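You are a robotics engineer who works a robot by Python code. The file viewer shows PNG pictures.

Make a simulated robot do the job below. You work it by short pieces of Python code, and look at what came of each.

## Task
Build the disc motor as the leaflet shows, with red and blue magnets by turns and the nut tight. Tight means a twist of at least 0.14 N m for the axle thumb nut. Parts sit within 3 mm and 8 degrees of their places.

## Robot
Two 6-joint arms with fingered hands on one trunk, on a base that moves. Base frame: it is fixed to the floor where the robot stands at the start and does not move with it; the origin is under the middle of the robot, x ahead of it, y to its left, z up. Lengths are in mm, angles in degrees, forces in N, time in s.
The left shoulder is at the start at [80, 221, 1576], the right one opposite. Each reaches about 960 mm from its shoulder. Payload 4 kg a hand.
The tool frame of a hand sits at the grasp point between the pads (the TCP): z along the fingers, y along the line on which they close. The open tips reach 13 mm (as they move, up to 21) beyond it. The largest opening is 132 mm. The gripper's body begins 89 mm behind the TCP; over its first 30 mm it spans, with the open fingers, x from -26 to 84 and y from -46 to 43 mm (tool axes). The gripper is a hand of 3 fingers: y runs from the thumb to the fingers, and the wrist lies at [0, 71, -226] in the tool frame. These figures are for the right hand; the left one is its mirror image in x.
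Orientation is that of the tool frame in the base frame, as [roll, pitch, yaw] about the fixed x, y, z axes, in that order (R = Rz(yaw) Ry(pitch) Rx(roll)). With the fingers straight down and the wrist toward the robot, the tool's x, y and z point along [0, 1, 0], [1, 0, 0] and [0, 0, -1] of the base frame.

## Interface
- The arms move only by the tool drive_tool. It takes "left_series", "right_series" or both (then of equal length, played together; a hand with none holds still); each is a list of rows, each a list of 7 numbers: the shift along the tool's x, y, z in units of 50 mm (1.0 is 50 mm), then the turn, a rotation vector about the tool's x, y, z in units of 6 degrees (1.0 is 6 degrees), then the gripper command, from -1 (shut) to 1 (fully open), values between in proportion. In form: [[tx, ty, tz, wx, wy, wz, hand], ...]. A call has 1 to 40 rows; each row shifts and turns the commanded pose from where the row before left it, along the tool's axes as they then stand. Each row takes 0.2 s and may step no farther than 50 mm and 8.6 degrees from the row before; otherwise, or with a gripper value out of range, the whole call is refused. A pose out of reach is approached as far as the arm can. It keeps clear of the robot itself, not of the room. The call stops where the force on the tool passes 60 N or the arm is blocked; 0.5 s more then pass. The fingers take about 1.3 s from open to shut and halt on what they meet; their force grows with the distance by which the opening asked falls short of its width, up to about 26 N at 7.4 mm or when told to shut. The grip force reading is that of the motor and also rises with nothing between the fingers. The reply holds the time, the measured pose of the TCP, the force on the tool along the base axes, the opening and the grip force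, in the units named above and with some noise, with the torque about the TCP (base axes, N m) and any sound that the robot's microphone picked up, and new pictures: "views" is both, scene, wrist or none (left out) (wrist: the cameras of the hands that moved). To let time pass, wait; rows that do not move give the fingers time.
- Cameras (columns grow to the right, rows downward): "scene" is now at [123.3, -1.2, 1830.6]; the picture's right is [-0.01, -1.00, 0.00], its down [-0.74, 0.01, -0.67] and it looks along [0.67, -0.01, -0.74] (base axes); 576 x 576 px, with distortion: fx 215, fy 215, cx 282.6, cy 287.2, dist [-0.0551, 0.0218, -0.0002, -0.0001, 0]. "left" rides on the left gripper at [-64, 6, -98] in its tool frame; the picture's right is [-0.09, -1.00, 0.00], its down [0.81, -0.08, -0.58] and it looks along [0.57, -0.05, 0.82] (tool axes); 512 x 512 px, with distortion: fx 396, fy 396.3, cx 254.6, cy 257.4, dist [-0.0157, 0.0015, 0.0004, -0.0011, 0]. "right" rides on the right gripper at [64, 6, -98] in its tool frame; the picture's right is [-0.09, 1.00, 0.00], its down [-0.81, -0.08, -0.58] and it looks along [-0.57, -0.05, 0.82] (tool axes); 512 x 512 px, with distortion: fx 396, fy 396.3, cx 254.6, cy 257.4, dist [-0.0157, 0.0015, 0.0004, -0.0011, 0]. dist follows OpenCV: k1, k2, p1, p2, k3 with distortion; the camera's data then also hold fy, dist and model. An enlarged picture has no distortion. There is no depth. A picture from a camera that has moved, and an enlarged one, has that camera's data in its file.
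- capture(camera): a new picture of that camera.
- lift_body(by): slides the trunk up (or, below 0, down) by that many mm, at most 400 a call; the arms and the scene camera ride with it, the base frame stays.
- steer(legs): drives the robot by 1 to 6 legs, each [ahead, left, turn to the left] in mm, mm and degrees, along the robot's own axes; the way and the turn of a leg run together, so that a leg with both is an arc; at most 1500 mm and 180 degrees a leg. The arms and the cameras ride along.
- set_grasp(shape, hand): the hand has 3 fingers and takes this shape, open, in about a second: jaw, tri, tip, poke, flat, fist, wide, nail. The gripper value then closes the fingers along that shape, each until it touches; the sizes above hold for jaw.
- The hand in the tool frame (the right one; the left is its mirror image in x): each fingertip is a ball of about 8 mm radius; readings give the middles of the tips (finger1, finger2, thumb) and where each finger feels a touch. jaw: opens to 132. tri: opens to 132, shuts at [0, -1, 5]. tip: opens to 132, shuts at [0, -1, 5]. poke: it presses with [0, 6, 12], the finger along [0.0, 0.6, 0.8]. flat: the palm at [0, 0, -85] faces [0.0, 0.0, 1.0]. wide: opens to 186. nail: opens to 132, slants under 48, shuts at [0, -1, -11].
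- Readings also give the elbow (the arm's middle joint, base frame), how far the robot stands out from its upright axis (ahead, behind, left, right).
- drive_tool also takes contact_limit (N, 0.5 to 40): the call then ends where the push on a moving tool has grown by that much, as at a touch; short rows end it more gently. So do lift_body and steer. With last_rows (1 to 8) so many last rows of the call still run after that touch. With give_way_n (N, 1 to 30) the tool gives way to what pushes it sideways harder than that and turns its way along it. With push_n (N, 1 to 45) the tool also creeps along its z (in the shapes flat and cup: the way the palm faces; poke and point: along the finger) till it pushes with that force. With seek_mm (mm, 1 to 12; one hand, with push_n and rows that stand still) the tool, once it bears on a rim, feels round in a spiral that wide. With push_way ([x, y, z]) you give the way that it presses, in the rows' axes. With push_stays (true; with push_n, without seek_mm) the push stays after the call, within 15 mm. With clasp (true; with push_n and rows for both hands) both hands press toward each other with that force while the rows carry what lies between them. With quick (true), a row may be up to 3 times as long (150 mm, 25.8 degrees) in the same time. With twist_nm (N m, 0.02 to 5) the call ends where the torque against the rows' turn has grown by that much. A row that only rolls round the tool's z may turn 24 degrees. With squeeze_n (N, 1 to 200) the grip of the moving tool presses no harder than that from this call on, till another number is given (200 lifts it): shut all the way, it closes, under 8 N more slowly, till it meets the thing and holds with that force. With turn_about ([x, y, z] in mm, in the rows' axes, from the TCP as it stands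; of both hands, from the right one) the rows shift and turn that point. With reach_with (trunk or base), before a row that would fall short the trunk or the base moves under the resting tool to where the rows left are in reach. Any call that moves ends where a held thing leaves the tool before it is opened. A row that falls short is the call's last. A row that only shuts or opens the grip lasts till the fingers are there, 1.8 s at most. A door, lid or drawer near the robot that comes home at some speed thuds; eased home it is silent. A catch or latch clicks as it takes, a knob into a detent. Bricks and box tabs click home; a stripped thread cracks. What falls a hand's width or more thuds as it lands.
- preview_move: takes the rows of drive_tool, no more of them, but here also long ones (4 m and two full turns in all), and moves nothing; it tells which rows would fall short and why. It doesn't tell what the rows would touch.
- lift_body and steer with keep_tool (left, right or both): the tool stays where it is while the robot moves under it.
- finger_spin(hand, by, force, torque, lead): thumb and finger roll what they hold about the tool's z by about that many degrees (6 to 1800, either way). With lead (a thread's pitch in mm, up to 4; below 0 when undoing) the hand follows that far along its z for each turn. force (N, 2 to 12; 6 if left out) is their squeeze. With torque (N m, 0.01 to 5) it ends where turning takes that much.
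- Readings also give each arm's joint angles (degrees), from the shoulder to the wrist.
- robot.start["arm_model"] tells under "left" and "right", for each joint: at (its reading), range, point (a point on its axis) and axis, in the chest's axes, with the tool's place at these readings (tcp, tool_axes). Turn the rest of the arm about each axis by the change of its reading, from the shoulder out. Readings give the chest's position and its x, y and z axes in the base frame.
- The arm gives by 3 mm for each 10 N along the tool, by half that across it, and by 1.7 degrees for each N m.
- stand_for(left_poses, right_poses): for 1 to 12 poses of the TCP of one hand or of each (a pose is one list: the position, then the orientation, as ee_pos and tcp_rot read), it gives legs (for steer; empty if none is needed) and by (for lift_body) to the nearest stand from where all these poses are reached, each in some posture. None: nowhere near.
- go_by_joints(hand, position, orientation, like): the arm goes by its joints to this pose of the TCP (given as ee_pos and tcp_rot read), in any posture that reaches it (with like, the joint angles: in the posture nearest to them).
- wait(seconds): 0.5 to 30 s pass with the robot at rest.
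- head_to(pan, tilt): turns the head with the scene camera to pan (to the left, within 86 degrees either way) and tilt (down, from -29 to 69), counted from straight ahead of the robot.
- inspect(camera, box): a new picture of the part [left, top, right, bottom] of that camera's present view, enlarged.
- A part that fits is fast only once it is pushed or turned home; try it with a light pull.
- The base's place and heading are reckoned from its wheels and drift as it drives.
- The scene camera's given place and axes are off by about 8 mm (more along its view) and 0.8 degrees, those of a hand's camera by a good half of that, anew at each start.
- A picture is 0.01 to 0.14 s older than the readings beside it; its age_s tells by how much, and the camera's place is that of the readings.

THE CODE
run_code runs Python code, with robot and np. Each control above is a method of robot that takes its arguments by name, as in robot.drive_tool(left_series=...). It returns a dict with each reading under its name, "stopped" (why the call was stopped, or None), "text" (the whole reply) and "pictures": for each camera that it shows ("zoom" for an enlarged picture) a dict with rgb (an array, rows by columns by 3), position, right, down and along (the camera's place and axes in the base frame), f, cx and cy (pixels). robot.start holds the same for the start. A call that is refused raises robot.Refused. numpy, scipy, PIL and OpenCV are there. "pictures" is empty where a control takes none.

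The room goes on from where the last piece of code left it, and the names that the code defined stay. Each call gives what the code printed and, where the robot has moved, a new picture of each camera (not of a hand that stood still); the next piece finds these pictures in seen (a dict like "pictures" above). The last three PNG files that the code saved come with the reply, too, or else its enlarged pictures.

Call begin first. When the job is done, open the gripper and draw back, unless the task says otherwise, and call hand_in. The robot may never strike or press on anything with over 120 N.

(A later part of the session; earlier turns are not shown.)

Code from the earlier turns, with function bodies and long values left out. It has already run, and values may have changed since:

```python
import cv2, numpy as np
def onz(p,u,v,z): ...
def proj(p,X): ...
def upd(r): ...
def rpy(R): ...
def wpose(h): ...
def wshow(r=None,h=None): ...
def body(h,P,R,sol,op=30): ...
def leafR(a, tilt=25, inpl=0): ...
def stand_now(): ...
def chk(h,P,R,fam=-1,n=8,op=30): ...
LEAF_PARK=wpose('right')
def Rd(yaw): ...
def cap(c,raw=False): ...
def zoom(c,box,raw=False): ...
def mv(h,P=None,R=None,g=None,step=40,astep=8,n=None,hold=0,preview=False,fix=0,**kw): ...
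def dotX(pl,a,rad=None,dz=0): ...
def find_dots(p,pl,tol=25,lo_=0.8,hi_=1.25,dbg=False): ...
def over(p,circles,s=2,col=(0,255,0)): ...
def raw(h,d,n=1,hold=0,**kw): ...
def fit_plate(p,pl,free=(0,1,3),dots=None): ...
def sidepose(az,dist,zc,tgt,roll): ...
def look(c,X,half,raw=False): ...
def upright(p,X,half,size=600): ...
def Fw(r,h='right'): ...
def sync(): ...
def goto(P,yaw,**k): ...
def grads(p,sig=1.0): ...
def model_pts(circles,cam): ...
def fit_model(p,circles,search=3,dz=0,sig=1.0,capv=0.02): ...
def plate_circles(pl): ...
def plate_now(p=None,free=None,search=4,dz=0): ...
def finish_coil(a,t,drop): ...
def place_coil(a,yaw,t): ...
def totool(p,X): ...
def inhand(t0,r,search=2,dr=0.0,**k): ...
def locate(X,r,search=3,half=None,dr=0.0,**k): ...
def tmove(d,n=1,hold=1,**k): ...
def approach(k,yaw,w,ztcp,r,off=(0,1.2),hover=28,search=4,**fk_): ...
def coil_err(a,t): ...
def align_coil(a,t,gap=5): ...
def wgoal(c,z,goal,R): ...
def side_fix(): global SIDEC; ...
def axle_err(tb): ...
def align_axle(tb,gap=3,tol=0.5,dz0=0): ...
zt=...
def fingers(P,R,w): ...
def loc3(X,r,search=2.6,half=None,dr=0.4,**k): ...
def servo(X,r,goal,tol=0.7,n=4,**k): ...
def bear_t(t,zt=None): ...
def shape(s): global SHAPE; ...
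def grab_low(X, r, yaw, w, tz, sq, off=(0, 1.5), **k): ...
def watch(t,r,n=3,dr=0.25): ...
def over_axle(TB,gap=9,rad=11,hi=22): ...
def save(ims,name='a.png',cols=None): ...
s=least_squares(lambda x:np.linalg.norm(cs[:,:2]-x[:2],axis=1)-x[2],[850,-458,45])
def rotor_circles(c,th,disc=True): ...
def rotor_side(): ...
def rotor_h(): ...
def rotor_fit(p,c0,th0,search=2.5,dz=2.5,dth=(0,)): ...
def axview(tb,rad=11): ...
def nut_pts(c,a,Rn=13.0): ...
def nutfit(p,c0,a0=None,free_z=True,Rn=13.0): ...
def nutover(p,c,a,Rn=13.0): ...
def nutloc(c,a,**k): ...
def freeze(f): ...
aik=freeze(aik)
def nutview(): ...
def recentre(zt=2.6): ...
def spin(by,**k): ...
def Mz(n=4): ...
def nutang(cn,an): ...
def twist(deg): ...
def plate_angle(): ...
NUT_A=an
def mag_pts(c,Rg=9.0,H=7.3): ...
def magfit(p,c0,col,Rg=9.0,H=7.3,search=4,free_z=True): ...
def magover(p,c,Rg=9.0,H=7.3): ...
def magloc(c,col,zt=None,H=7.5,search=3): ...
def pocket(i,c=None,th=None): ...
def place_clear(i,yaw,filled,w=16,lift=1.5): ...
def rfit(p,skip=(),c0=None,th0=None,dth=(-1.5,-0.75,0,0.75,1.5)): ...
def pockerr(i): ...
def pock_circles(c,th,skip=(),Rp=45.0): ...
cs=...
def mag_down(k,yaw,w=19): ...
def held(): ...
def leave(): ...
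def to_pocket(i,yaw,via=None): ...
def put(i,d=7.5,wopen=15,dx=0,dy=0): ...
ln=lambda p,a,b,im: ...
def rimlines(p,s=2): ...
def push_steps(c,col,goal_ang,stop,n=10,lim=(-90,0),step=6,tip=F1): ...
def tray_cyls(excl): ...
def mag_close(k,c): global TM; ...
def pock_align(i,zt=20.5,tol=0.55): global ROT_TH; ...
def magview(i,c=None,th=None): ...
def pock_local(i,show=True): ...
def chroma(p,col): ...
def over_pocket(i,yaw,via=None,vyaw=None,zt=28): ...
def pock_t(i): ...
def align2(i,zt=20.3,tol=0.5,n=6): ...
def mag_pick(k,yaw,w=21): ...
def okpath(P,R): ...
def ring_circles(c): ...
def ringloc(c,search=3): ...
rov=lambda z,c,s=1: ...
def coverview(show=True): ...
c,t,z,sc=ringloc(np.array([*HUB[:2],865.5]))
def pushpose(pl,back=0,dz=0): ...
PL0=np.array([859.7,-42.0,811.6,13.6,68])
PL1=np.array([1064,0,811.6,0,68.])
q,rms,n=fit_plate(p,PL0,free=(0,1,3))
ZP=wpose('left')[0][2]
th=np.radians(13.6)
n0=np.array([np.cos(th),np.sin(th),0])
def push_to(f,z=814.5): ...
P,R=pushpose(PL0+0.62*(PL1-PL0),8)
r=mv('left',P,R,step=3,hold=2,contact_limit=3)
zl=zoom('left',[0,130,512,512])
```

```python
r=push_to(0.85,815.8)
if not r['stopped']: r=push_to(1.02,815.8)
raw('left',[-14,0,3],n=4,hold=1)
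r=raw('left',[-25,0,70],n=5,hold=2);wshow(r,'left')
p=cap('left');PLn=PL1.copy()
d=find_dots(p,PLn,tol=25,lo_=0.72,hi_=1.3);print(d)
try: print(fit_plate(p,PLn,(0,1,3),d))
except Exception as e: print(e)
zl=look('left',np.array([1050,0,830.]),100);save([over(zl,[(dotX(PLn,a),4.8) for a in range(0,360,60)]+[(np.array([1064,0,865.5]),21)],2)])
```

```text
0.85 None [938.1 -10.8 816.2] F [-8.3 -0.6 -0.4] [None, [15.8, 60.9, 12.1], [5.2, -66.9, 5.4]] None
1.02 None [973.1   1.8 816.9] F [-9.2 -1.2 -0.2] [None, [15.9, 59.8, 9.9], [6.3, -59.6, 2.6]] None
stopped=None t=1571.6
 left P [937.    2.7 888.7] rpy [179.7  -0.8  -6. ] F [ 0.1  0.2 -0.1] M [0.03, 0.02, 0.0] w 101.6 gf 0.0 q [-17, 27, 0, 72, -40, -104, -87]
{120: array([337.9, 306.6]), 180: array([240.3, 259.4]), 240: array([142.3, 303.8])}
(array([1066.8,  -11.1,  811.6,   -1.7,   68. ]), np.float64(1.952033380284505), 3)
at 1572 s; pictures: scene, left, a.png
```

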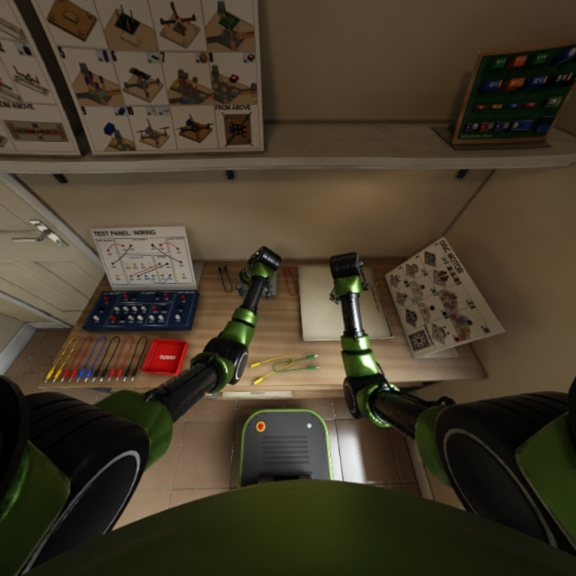

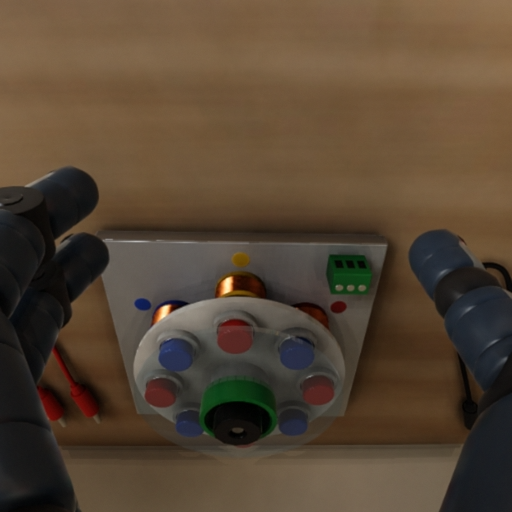

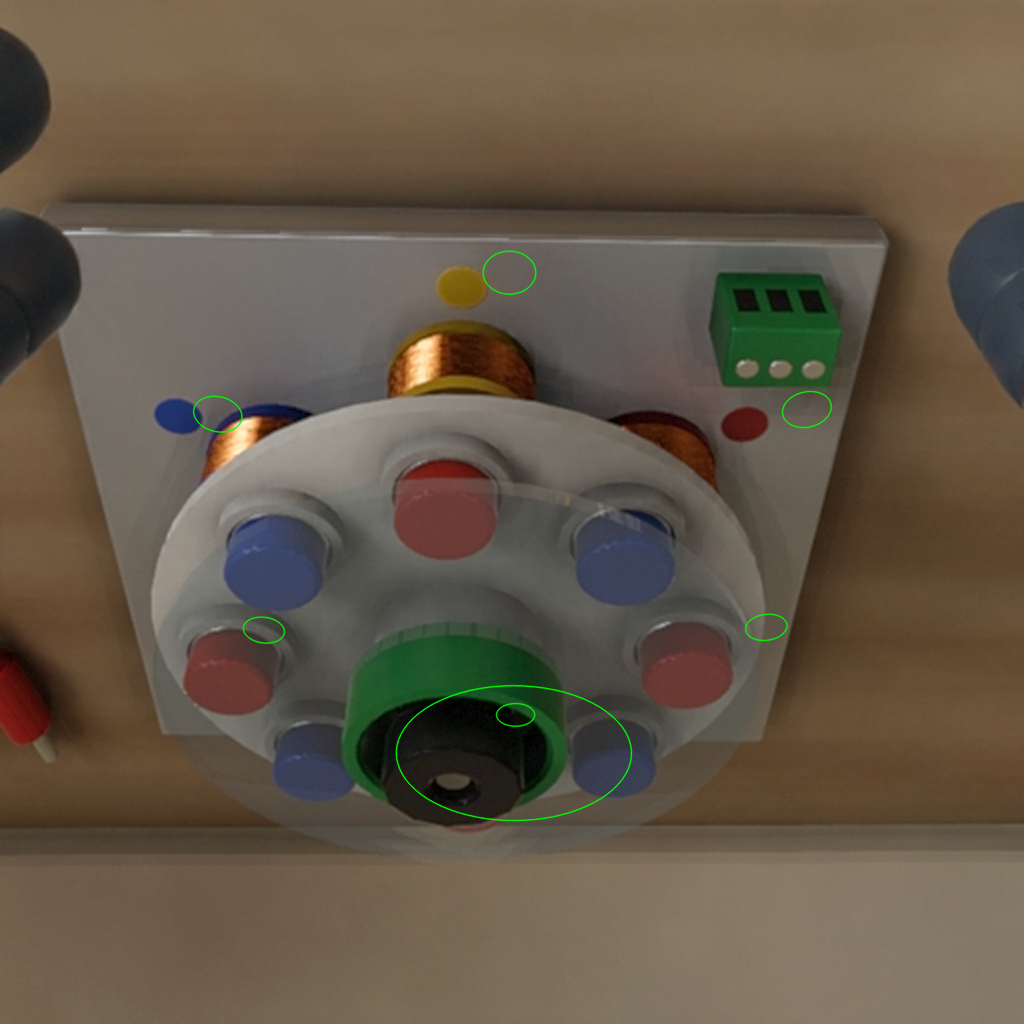

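```python
PLF=np.array([1066.3,-11,811.6,-1.7,68]);AXF=np.array([1066.3,-11,872.8])
R=Rd(-45);P=np.array([1075,-20,935.]);print(chk('left',P,R,n=4))
r=mv('left',P,R,g=1,step=25,hold=2)
p=cap('left');d=find_dots(p,PLF,tol=20,lo_=0.72,hi_=1.3);print(list(d))
q,rms,n=fit_plate(p,PLF,(0,1,2,3) if len(d)>2 else (0,1,3),d);print(q,rms,n)
zt=look('left',AXF-[0,0,25],85);zn=look('left',AXF,30)
cr,th,s=rfit(zt,range(8),c0=np.array([q[0],q[1],q[2]+43]),th0=q[3]+0.5);print('rotor',cr,th,s)
d_,sc,med=fit_model(zn,ring_circles(np.array([q[0],q[1],q[2]+54])),3,3,sig=1.2,capv=0.006);print('ring offset',d_,sc)
cs=[(pocket(j,cr,th)+[0,0,7.2],9) for j in range(8)]
save([over(zt,cs,2),over(zn,[],2)])
for az in(150,170):
  for roll in(90,135,180):
    P,R=sidepose(az,260,915,[1066,-11,838],roll)
    for s_ in aik('left',P,R,stand_now()):
        if s_[0][5]<0:
            bd=body('left',P,R,s_,op=70);print(az,roll,P,rpy(R),s_[0].round(),'minz',round((bd[:,2]-bd[:,3])[bd[:,0]>540].min()))
```

```text
[[65, -40, -97, -94], [59, -39, -89, -101], [52, -38, -81, -108], [42, -36, -72, -114]]
[]
Traceback (most recent call last):
  File "code232", line 5, in <module>
    q,rms,n=fit_plate(p,PLF,(0,1,2,3) if len(d)>2 else (0,1,3),d);print(q,rms,n)
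            ~~~~~~~~~^^^^^^^^^^^^^^^^^^^^^^^^^^^^^^^^^^^^^^^^^^^^
  File "code53", line 7, in fit_plate
    s=least_squares(f,pl[list(free)]);q=pl.copy();q[list(free)]=s.x
  File "code53", line 6, in f
    q=pl.copy();q[list(free)]=x;return np.concatenate([proj(p,dotX(q,a))[0]-uv for a,uv in d.items()])
                                       ~~~~~~~~~~~~~~^^^^^^^^^^^^^^^^^^^^^^^^^^^^^^^^^^^^^^^^^^^^^^^^^
ValueError: need at least one array to concatenate
at 1573 s; pictures: scene, left
```

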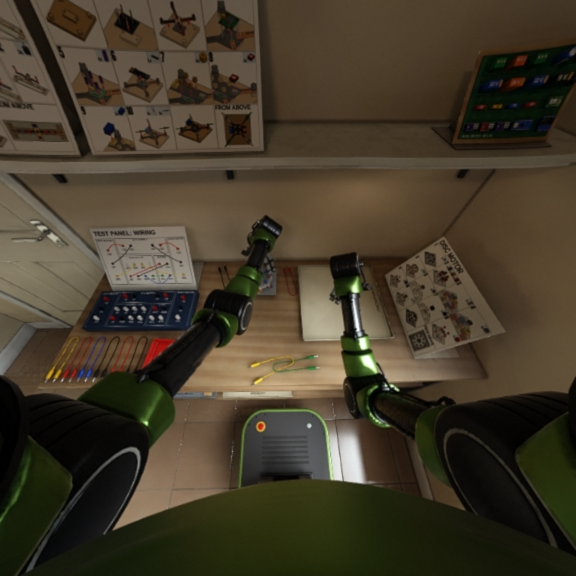

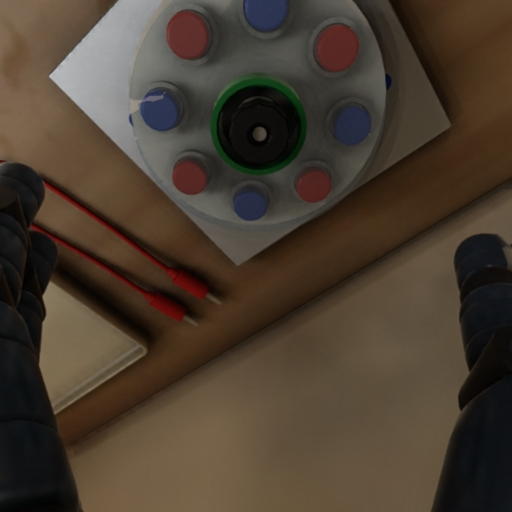

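```python
cn_=[onz(p,*uv,811.6) for uv in((50,76),(238,266),(451,125))];print(cn_,np.linalg.norm(cn_[0]-cn_[1]),np.linalg.norm(cn_[2]-cn_[1]))
ctr=(cn_[0]+cn_[2])/2;thp=np.degrees(np.arctan2(*(cn_[1]-cn_[0])[1::-1]));print('plate',ctr,thp)
zt=look('left',AXF-[0,0,25],70);zn=look('left',AXF,30)
cr,th,s=rfit(zt,range(8),c0=np.array([ctr[0],ctr[1],854.6]),th0=thp+0.5);print('rotor',cr,th,s)
d_,sc,med=fit_model(zn,ring_circles(np.array([ctr[0],ctr[1],865.5])),3,3,sig=1.2,capv=0.006);print('ring offset',d_,sc)
cN=np.array([ctr[0],ctr[1],872.8])+d_;im=over(zn,[],2)
tt=np.radians(NUT_A-13.6+thp+30*np.arange(12));q=(proj(zn,cN+12.5*np.c_[np.cos(tt),np.sin(tt),0*tt])+0.5)*2
for u in q: cv2.circle(im,tuple(np.round(u).astype(int)),3,(255,255,0),-1)
save([over(zt,[(pocket(j,cr,th)+[0,0,7.2],9) for j in range(8)],2),im])
for az in(150,170):
  for roll in(90,135,180):
    P,R=sidepose(az,260,915,[1066,-11,838],roll)
    for s_ in aik('left',P,R,stand_now()):
        if s_[0][5]<0:
            bd=body('left',P,R,s_,op=70);print(az,roll,P,rpy(R),s_[0].round(),'minz',round((bd[:,2]-bd[:,3])[bd[:,0]>540].min()))
```

```text
[array([989.1, -87.8, 811.6]), array([1142.2,  -93.5,  811.6]), array([1146.5,   60.4,  811.6])] 153.19114565054124 153.89141272088693
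plate [1067.8  -13.7  811.6] -2.102689933044638
rotor [1069.3  -12.5  852.6] -0.1026899330446378 0.4866575808272115
ring offset [ 0.7 -1.1 -6.1] 0.9049652117281054
150 90 [936.2  59.6 881.7] [103.4   4.3  24.8] [ 18.  17.   0.  69.  37. -86. -84.] minz 784
150 135 [936.1  60.9 879.2] [134.1 -26.8   5. ] [  9.   9.   0.  90.   8. -73. -95.] minz 830
150 180 [937.2  63.4 878.1] [-175.9  -38.2  -36.7] [ -3.  -1.   0.  99. -27. -49. -98.] minz 866
170 90 [919.9  10.9 881.7] [103.4   4.3  44.8] [  9.   1.   0.  89.  33. -73. -58.] minz 784
170 135 [919.4  12.2 879.2] [134.1 -26.8  25. ] [ -3.   1.   0. 100.  -8. -74. -62.] minz 830
170 180 [919.5  14.9 878.1] [-175.9  -38.2  -16.7] [-19.   1.   0.  98. -49. -71. -66.] minz 866
at 1573 s; pictures: a.png
```

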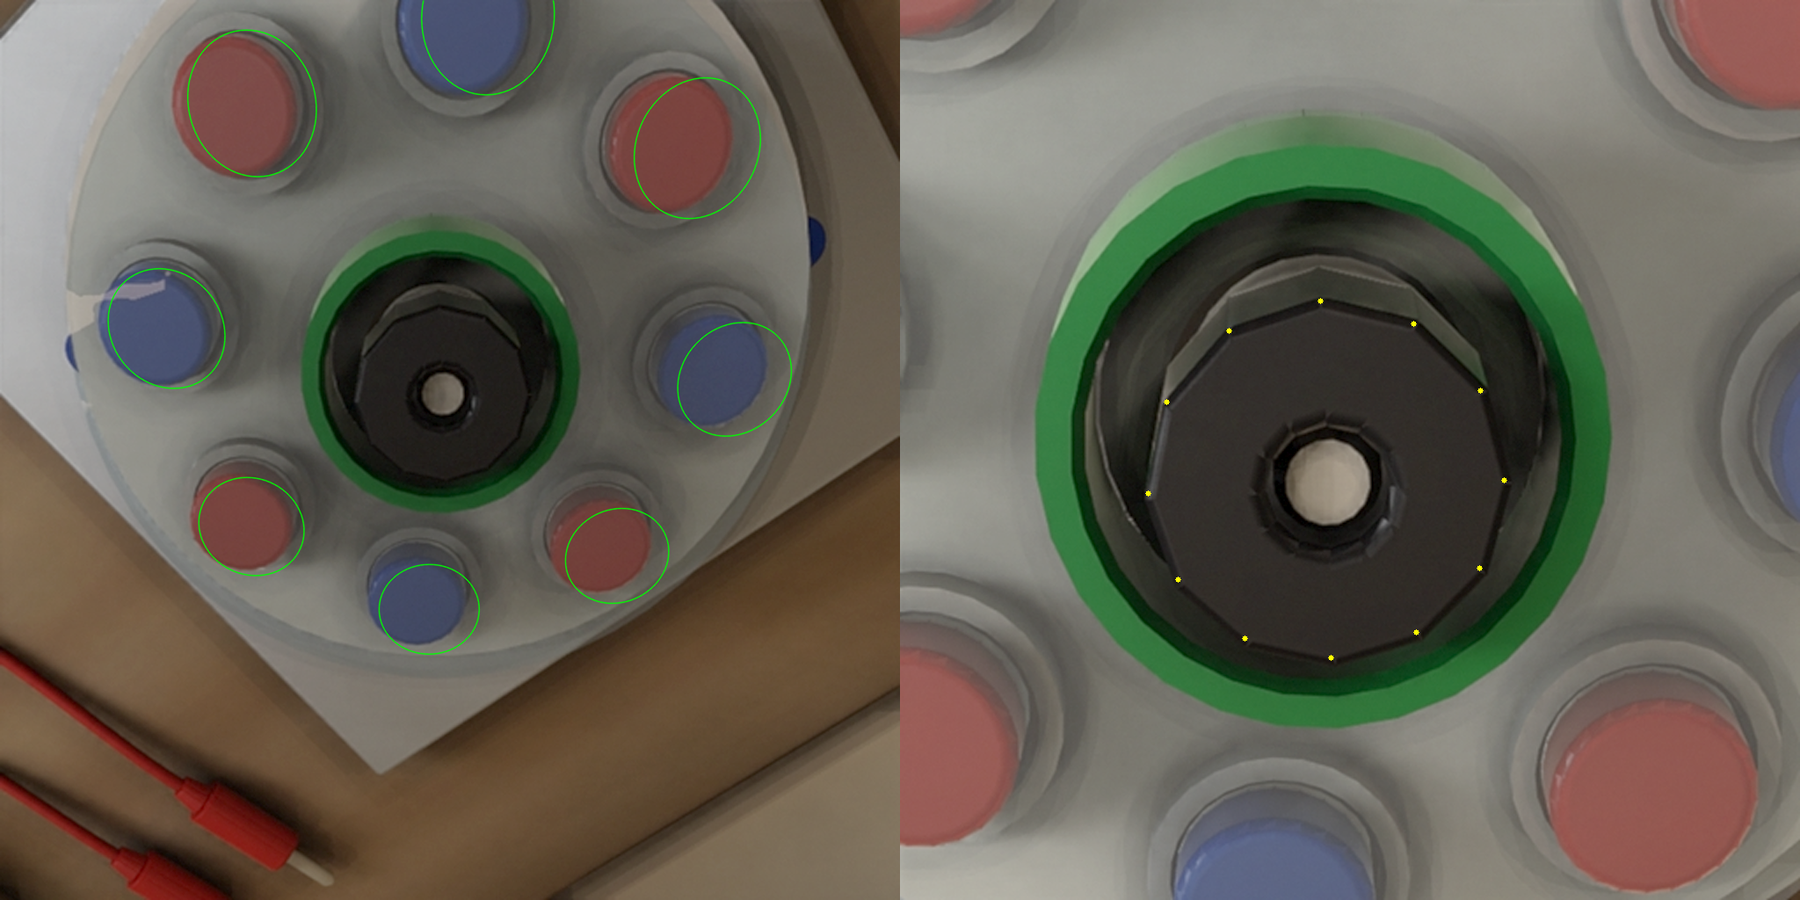

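```python
P,R=sidepose(150,260,900,[1066,-11,835],180);print(P,chk('left',P+[0,0,60],R,n=6))
r=mv('left',[945,40,945],Rd(-40),step=25);r=mv('left',P+[0,0,50],R,step=25,astep=6);r=mv('left',P,R,step=12,hold=2,contact_limit=3);wshow(r,'left')
X=np.array([1067,-12,836.]);z=look('left',X,105);u=upright(z,X,88,1300)
save([over(u,[],1)])
```

```text
[938.5  62.7 867.9] [[62, -33, -75, -116], [76, -31, -74, -114], [87, -29, -71, -112], [95, -27, -66, -109], [102, -26, -61, -105], [107, -24, -53, -101]]
stopped=None t=1580.3
 left P [938.9  62.4 866.1] rpy [-175.8  -40.7  -37.1] F [0.2 0.  0.3] M [-0.0, 0.02, 0.02] w 131.8 gf 0.0 q [-3, -2, 0, 98, -27, -44, -96]
at 1580 s; pictures: scene, left, a.png
```

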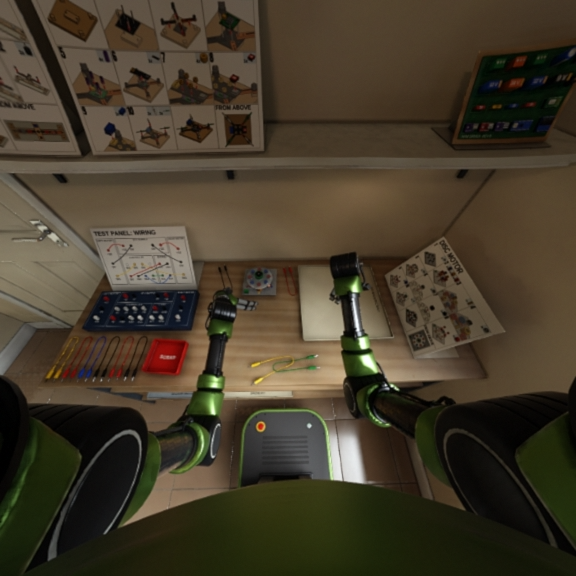

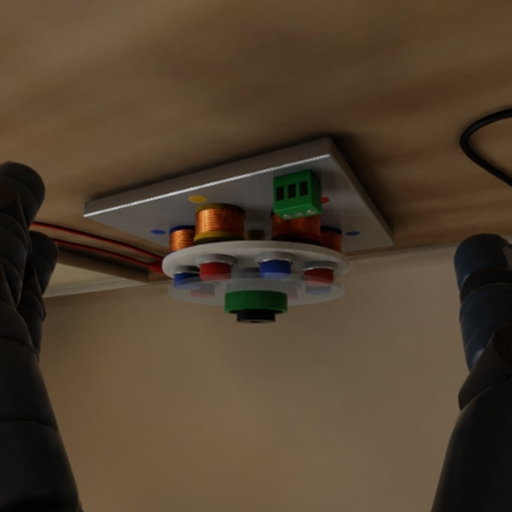

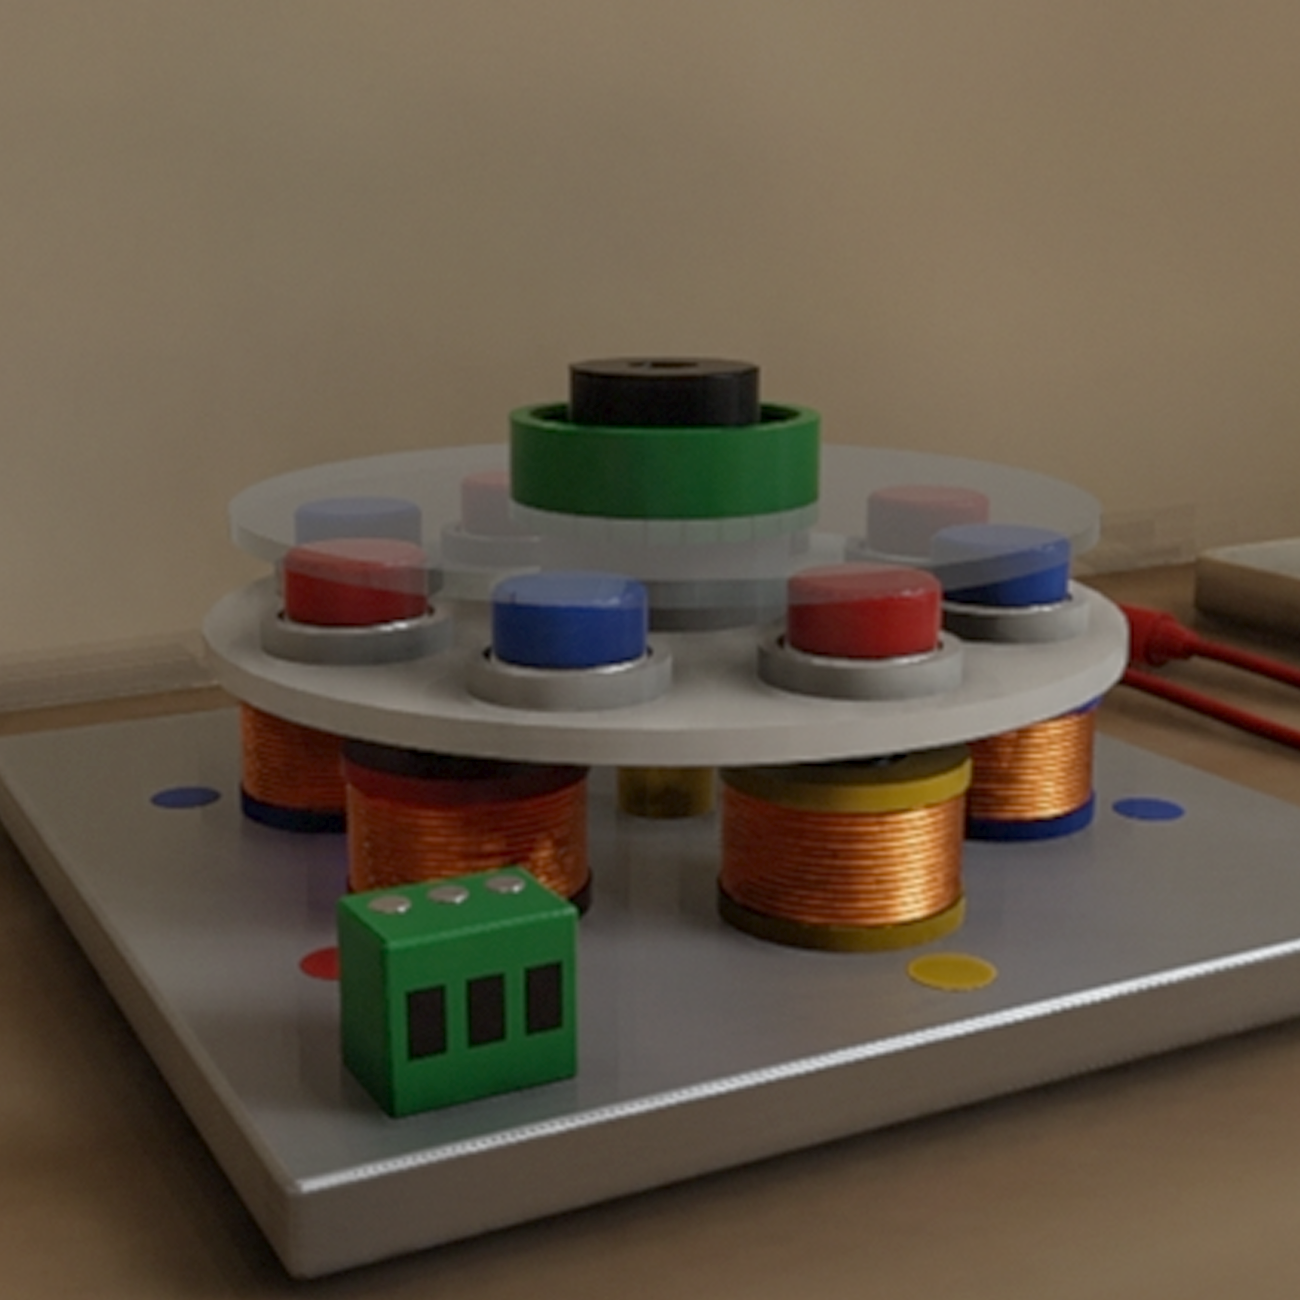

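```python
P,R=wpose('left');r=mv('left',P+[-40,40,90],R,step=25)
r=upd(robot.lift_body(by=1526-stand_now()[3]));print(r['stopped'],stand_now());sync();wshow()
cands=[]
for az in(100,115,130):
  for roll in(90,135,180):
    P,R=sidepose(az,520,1120,[930,40,900],roll)
    for s_ in aik('left',P,R,stand_now()):
        if s_[0][5]<0:
            bd=body('left',P,R,s_,op=70);m=bd[:,0]+bd[:,3]>700
            print(az,roll,P,rpy(R),s_[0].round(),'minz',round((bd[:,2]-bd[:,3])[bd[:,0]>540].min()),'miny',round((bd[m,1]-bd[m,3]).min()),'maxx',round((bd[:,0]+bd[:,3]).max()),None not in chk('left',P,R))
```

```text
None (318.1650484527825, -119.94582920234693, -0.30000000000000426, 1524.5)

 left P [ 898.4  101.2 1070.6] rpy [-175.6  -40.6  -37.2] F [-0.   0.4  0. ] M [-0.01, 0.0, -0.02] w 131.8 gf 0.0 q [3, -7, 0, 118, -16, -56, -111]
 right P [ 880.4 -340.3 1082.6] rpy [-179.9   -0.1 -129.9] F [0.2 0.1 0. ] M [0.0, 0.0, -0.01] w 51.9 gf 0.1 q [-7, 12, 0, 109, -28, -91, -142]
100 180 [ 858.2  447.3 1070.9] [-176.8  -31.8  -86.2] [ 51.  34.   0.  65.  50. -86. 148.] minz 1060 miny 379 maxx 970 False
115 90 [ 752.4  411.9 1074.3] [108.7   8.   -9.6] [  51.   50.    0.   29.    9. -110. -147.] minz 984 miny 382 maxx 1006 False
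115 135 [ 753.   413.3 1071.9] [138.1 -21.5 -31.6] [  53.   29.    0.   77.   22. -104. -168.] minz 1028 miny 358 maxx 933 True
115 180 [ 755.2  414.8 1070.9] [-176.8  -31.8  -71.2] [ 59.  15.   0.  96.  47. -88. 161.] minz 1060 miny 378 maxx 850 False
130 135 [ 662.4  354.8 1071.9] [138.1 -21.5 -16.6] [  60.   10.    0.  105.   23. -110. -158.] minz 1028 miny 393 maxx 780 True
130 180 [ 664.2  356.8 1070.9] [-176.8  -31.8  -56.2] [ 67.  -5.   0. 120.  44. -86. 169.] minz 1060 miny 394 maxx 742 False
at 1584 s; pictures: scene, right, left
```

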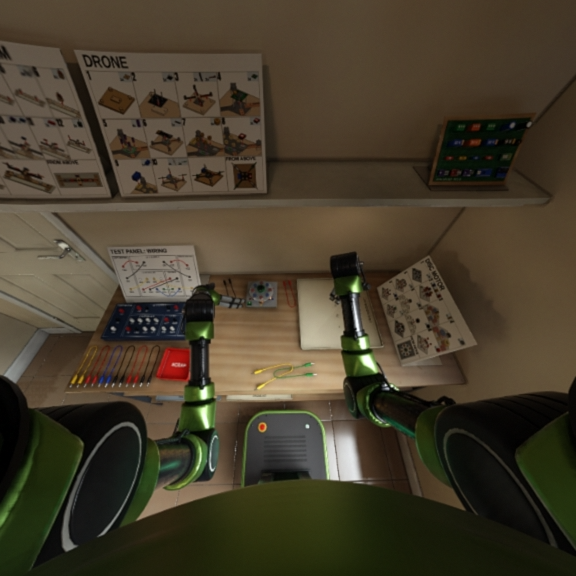

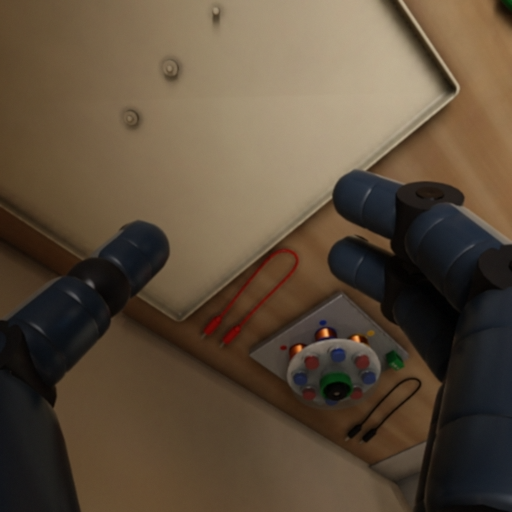

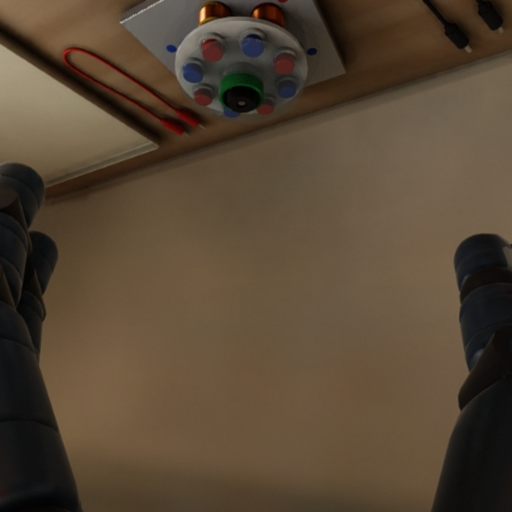

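```python
P,R=sidepose(118,520,1120,[930,40,900],125);c_=chk('left',P,R);print(c_);assert None not in c_
r=mv('left',P,R,step=25,astep=5);LV2=(P,R)
mv('right',g=-0.4,n=1)
for P,R in(([880,-480,1120],leafR(-60,3)),([880,-620,1120],leafR(-82,6)),([875,-775,1118],leafR(-91,10))):
    c_=chk('right',P,R);print(c_);assert None not in c_
    r=mv('right',P,R,step=20,astep=5)
r=mv('right',n=1,hold=2);wshow(r,'right')
zs=zoom('scene',[330,220,500,390]);save([over(zs,[],2)])
```

```text
[[118, -4, -63, -123], [117, 6, -71, -131], [115, 13, -80, -138], [110, 17, -88, -143], [104, 20, -95, -148], [97, 21, -102, -152], [88, 21, -106, -156], [77, 19, -110, -161]]
[[108, -28, -91, -142], [108, -28, -92, -142], [108, -28, -93, -142], [108, -27, -94, -142], [108, -27, -95, -142], [107, -27, -96, -142], [106, -27, -97, -142], [105, -27, -98, -141]]
[[104, -27, -98, -141], [103, -27, -98, -140], [101, -27, -98, -139], [99, -27, -98, -138], [97, -27, -98, -137], [95, -28, -98, -136], [93, -28, -98, -135], [91, -28, -98, -133]]
[[88, -27, -97, -134], [86, -26, -96, -134], [83, -26, -95, -134], [80, -25, -94, -134], [76, -24, -93, -133], [72, -24, -91, -133], [68, -23, -90, -133], [64, -23, -88, -132]]
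stopped=None t=1597.0
 right P [ 874.3 -773.4 1119.8] rpy [170.2   0.3 178.8] F [-0.  -0.5  0.2] M [0.01, -0.01, 0.0] w 38.7 gf 0.0 q [40, 43, 0, 66, -23, -89, -133]
at 1597 s; pictures: scene, right, left, a.png
```

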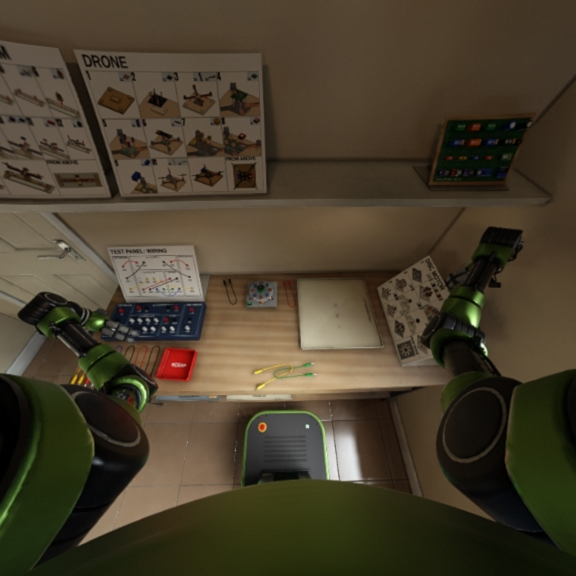

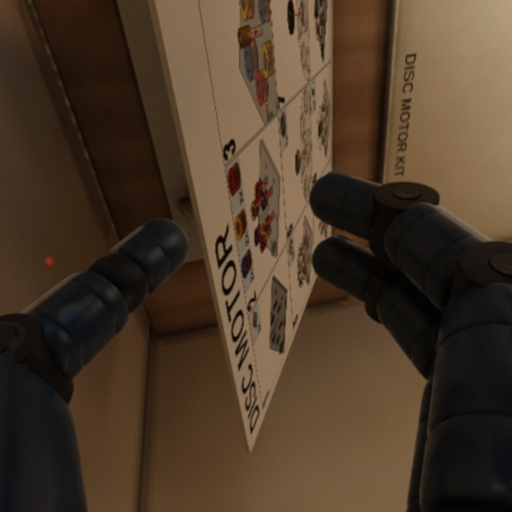

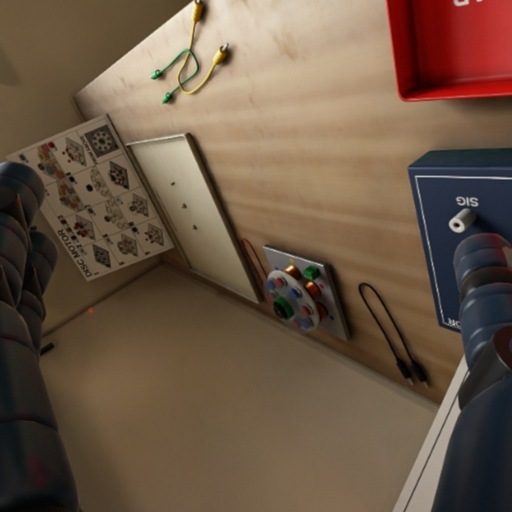

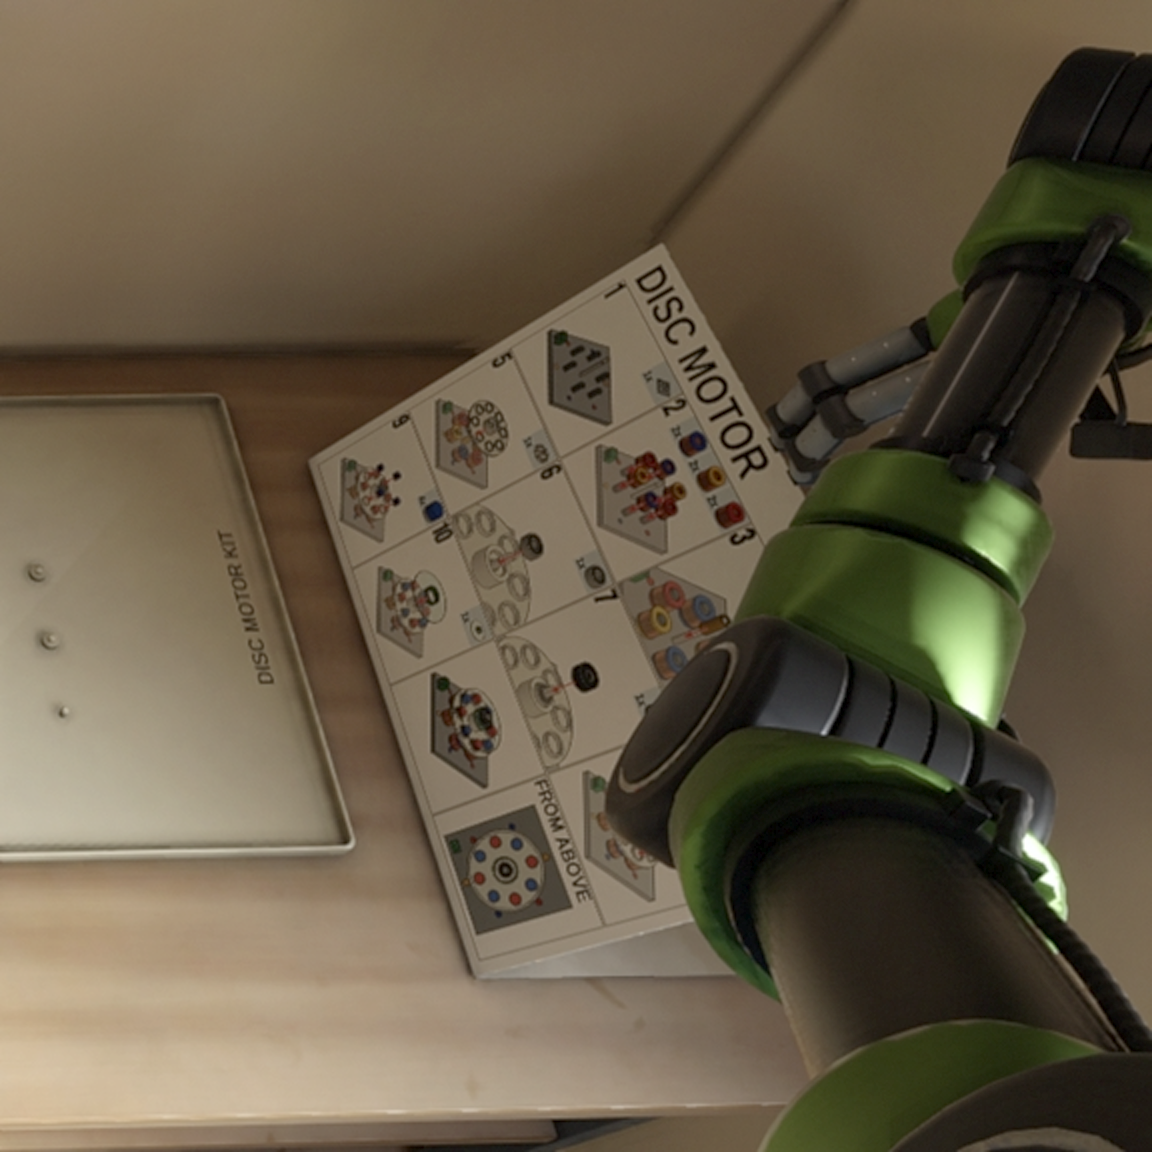

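```python
r=mv('right',[875,-786,1085],leafR(-91,14),step=8,hold=1,contact_limit=3);wshow(r,'right')
im0=cap('right')['rgb']
assert not r['stopped']
r=mv('right',LEAF_PARK[0],LEAF_PARK[1],step=6,hold=1,contact_limit=3);wshow(r,'right');print(r.get('right_touch'))
im1=cap('right')['rgb']
assert not r['stopped']
for g in(-0.6,-0.8,-1): r=mv('right',g=g,n=1,squeeze_n=200)
r=mv('right',n=1,hold=3);wshow(r,'right');print(r['right_fingertips'],r.get('right_touch'))
save([im0,im1])
```

```text
stopped=None t=1599.1
 right P [ 875.4 -786.1 1084.7] rpy [165.8  -0.4 178.8] F [-0.1  0.3  0.3] M [0.0, 0.01, 0.01] w 38.7 gf 0.0 q [42, 47, 0, 54, -20, -84, -132]
stopped=None t=1601.4
 right P [ 875.7 -773.3 1043.5] rpy [162.1   0.1 178.9] F [-0.2 -0.7  0. ] M [-0.03, -0.01, 0.0] w 38.7 gf 0.1 q [42, 47, 0, 48, -16, -79, -130]
None
stopped=None t=1606.4
 right P [ 876.3 -774.5 1043.3] rpy [161.9   0.2 179. ] F [ 0.9  0.9 -0.5] M [0.1, -0.02, 0.05] w 0.8 gf 26.0 q [42, 47, 0, 47, -16, -79, -130]
[[12.7, 5.7, 4.6], [-11.9, 5.8, 5.3], [0.0, -8.1, 3.1]] [[11.0, 1.1, 5.2], [-12.0, 0.3, 6.1], [-0.2, -2.8, 1.3]]
at 1606 s; pictures: scene, right, a.png
```

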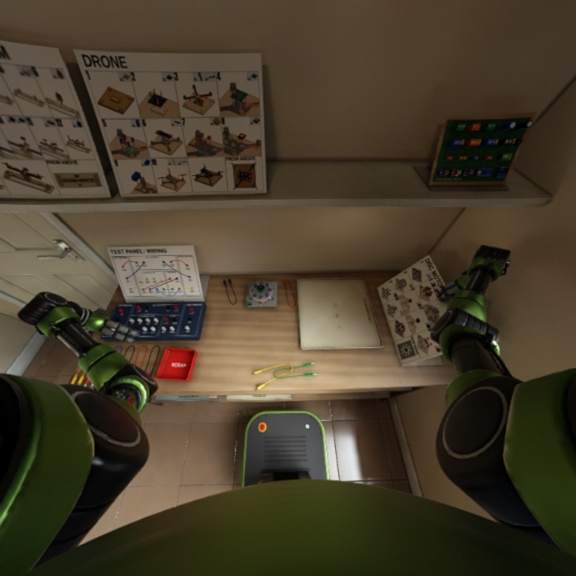

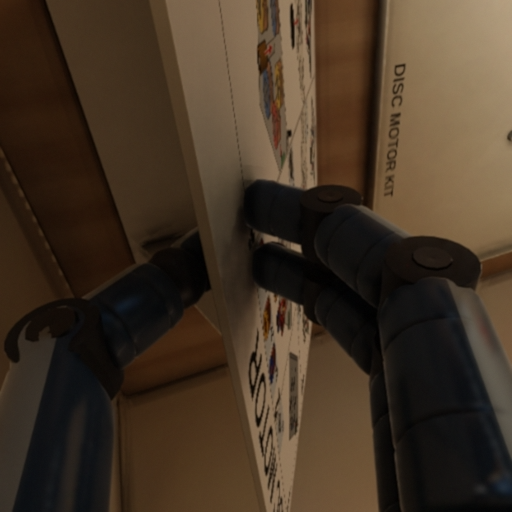

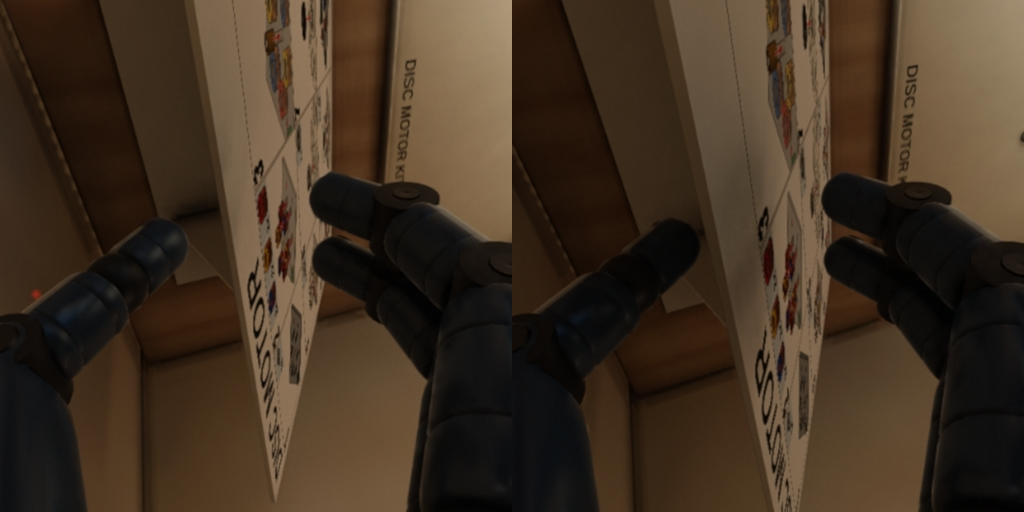

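```python
for th,tl in[(27,18),(23,17),(17,15),(11.2,14)]:
    t=np.radians(th)
    r=mv('right',[875,-639-274*np.sin(t),805+274*np.cos(t)],leafR(-91,tl),step=5,hold=2,contact_limit=6);print(th,r['stopped'],wpose('right')[0],Fw(r))
    if r['stopped']:break
assert not r['stopped']
r=mv('right',[875,-692,1090],leafR(-91,14),step=4,hold=1,contact_limit=6)
r=mv('right',[878,-690,1138],leafR(-91,14),step=6,hold=5,contact_limit=6);wshow(r,'right');print(Fw(r),r.get('right_touch'))
zs=zoom('scene',[330,220,500,390]);zl=look('left',np.array([875,-680,950.]),260)
save([over(zs,[],1),over(upright(zl,np.array([875,-680,950.]),240,700),[],1)])
```

```text
27 None [ 875.  -764.3 1049.5] [ 0.2  0.3 -1.6]
23 None [ 873.9 -744.5 1056.9] [-0.3 -0.9 -0.1]
17 None [ 874.1 -721.6 1067.8] [-0.6  0.1 -2.1]
11.2 None [ 875.3 -692.6 1073. ] [-0.   0.4 -2.7]
stopped=None t=1617.5
 right P [ 880.5 -689.4 1139.5] rpy [165.9   0.  178.8] F [ 0.5  0.7 -2.5] M [0.0, 0.04, 0.01] w 1.0 gf 26.3 q [35, 38, 0, 79, -22, -101, -131]
[-0.   0.3 -2.9] [[11.9, 0.8, 4.5], [-11.5, 1.6, 4.9], [-0.8, -2.0, 2.9]]
at 1618 s; pictures: scene, right, a.png
```

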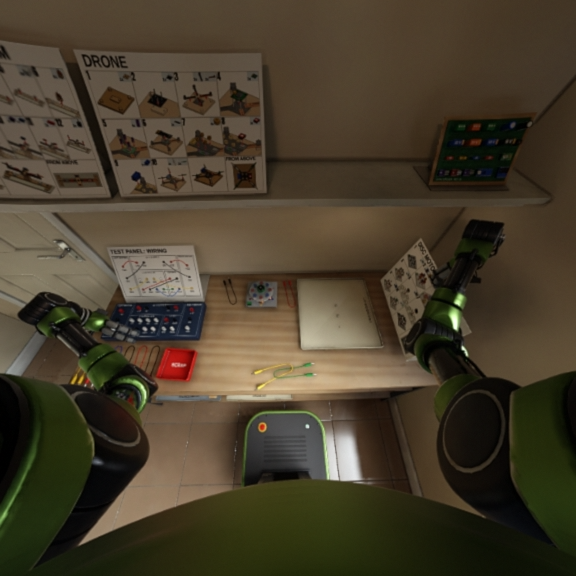

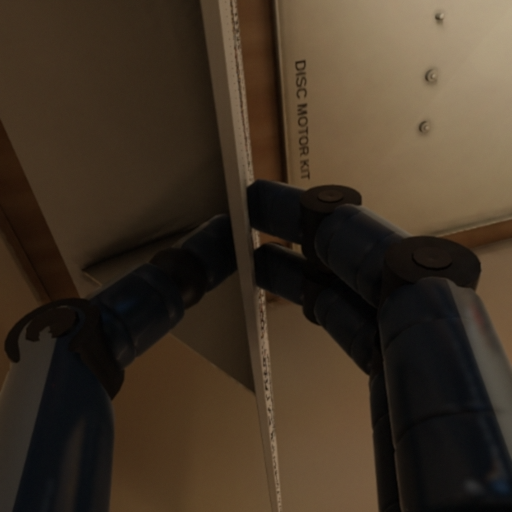

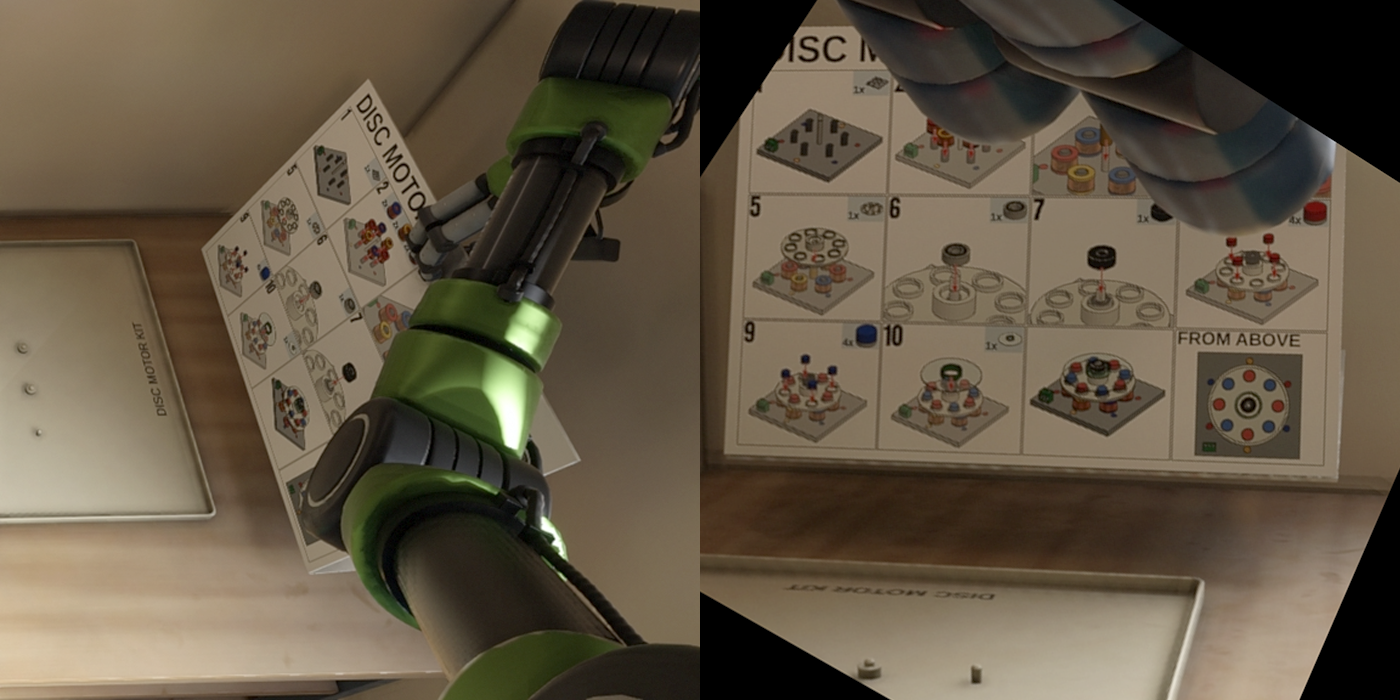

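```python
path=[([875,-600,1145],-82),([865,-480,1150],-55),([850,-300,1155],-25),([835,-130,1155],-5)]
for P,a in path:
    c_=chk('right',P,leafR(a,14));print(c_)
    assert None not in c_
    r=mv('right',P,leafR(a,14),step=10,astep=2.2);print(r['stopped'],r['right_grip_width'],Fw(r))
    if r['stopped']:break
r=mv('right',n=1,hold=5);wshow(r,'right')
X=np.array([900,-60,950.]);zl=look('left',X,300);save([over(upright(zl,X,260,900),[],1),over(zoom('scene',[170,220,400,450]),[],1)])
```

```text
[[79, -22, -101, -131], [81, -22, -102, -132], [83, -22, -103, -132], [85, -22, -104, -133], [87, -22, -104, -133], [88, -22, -105, -134], [90, -22, -106, -134], [91, -22, -106, -135]]
None 1.0 [-0.5 -0.2 -1.9]
[[94, -22, -107, -136], [95, -21, -107, -138], [97, -20, -107, -140], [99, -20, -107, -142], [101, -19, -108, -144], [102, -18, -108, -146], [104, -18, -108, -147], [105, -17, -108, -149]]
None 1.0 [-0.2 -0.8 -3.2]
[[107, -16, -108, -150], [108, -16, -109, -151], [109, -16, -109, -152], [110, -15, -109, -153], [111, -15, -110, -154], [112, -15, -110, -155], [112, -14, -110, -156], [112, -14, -110, -156]]
None 0.6 [-0.8  0.3 -2.7]
[[112, -15, -110, -156], [112, -15, -109, -156], [111, -14, -109, -156], [110, -14, -109, -156], [110, -14, -109, -156], [108, -14, -108, -155], [107, -14, -108, -155], [106, -14, -107, -155]]
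None 1.0 [-0.4  0.  -2.8]
stopped=None t=1633.5
 right P [ 835.1 -130.6 1156.8] rpy [166.3   0.1 -95.3] F [-1.  -0.4 -3.6] M [-0.01, -0.03, 0.01] w 1.0 gf 25.9 q [-27, 24, 0, 108, -14, -108, -155]
at 1634 s; pictures: scene, right, a.png
```

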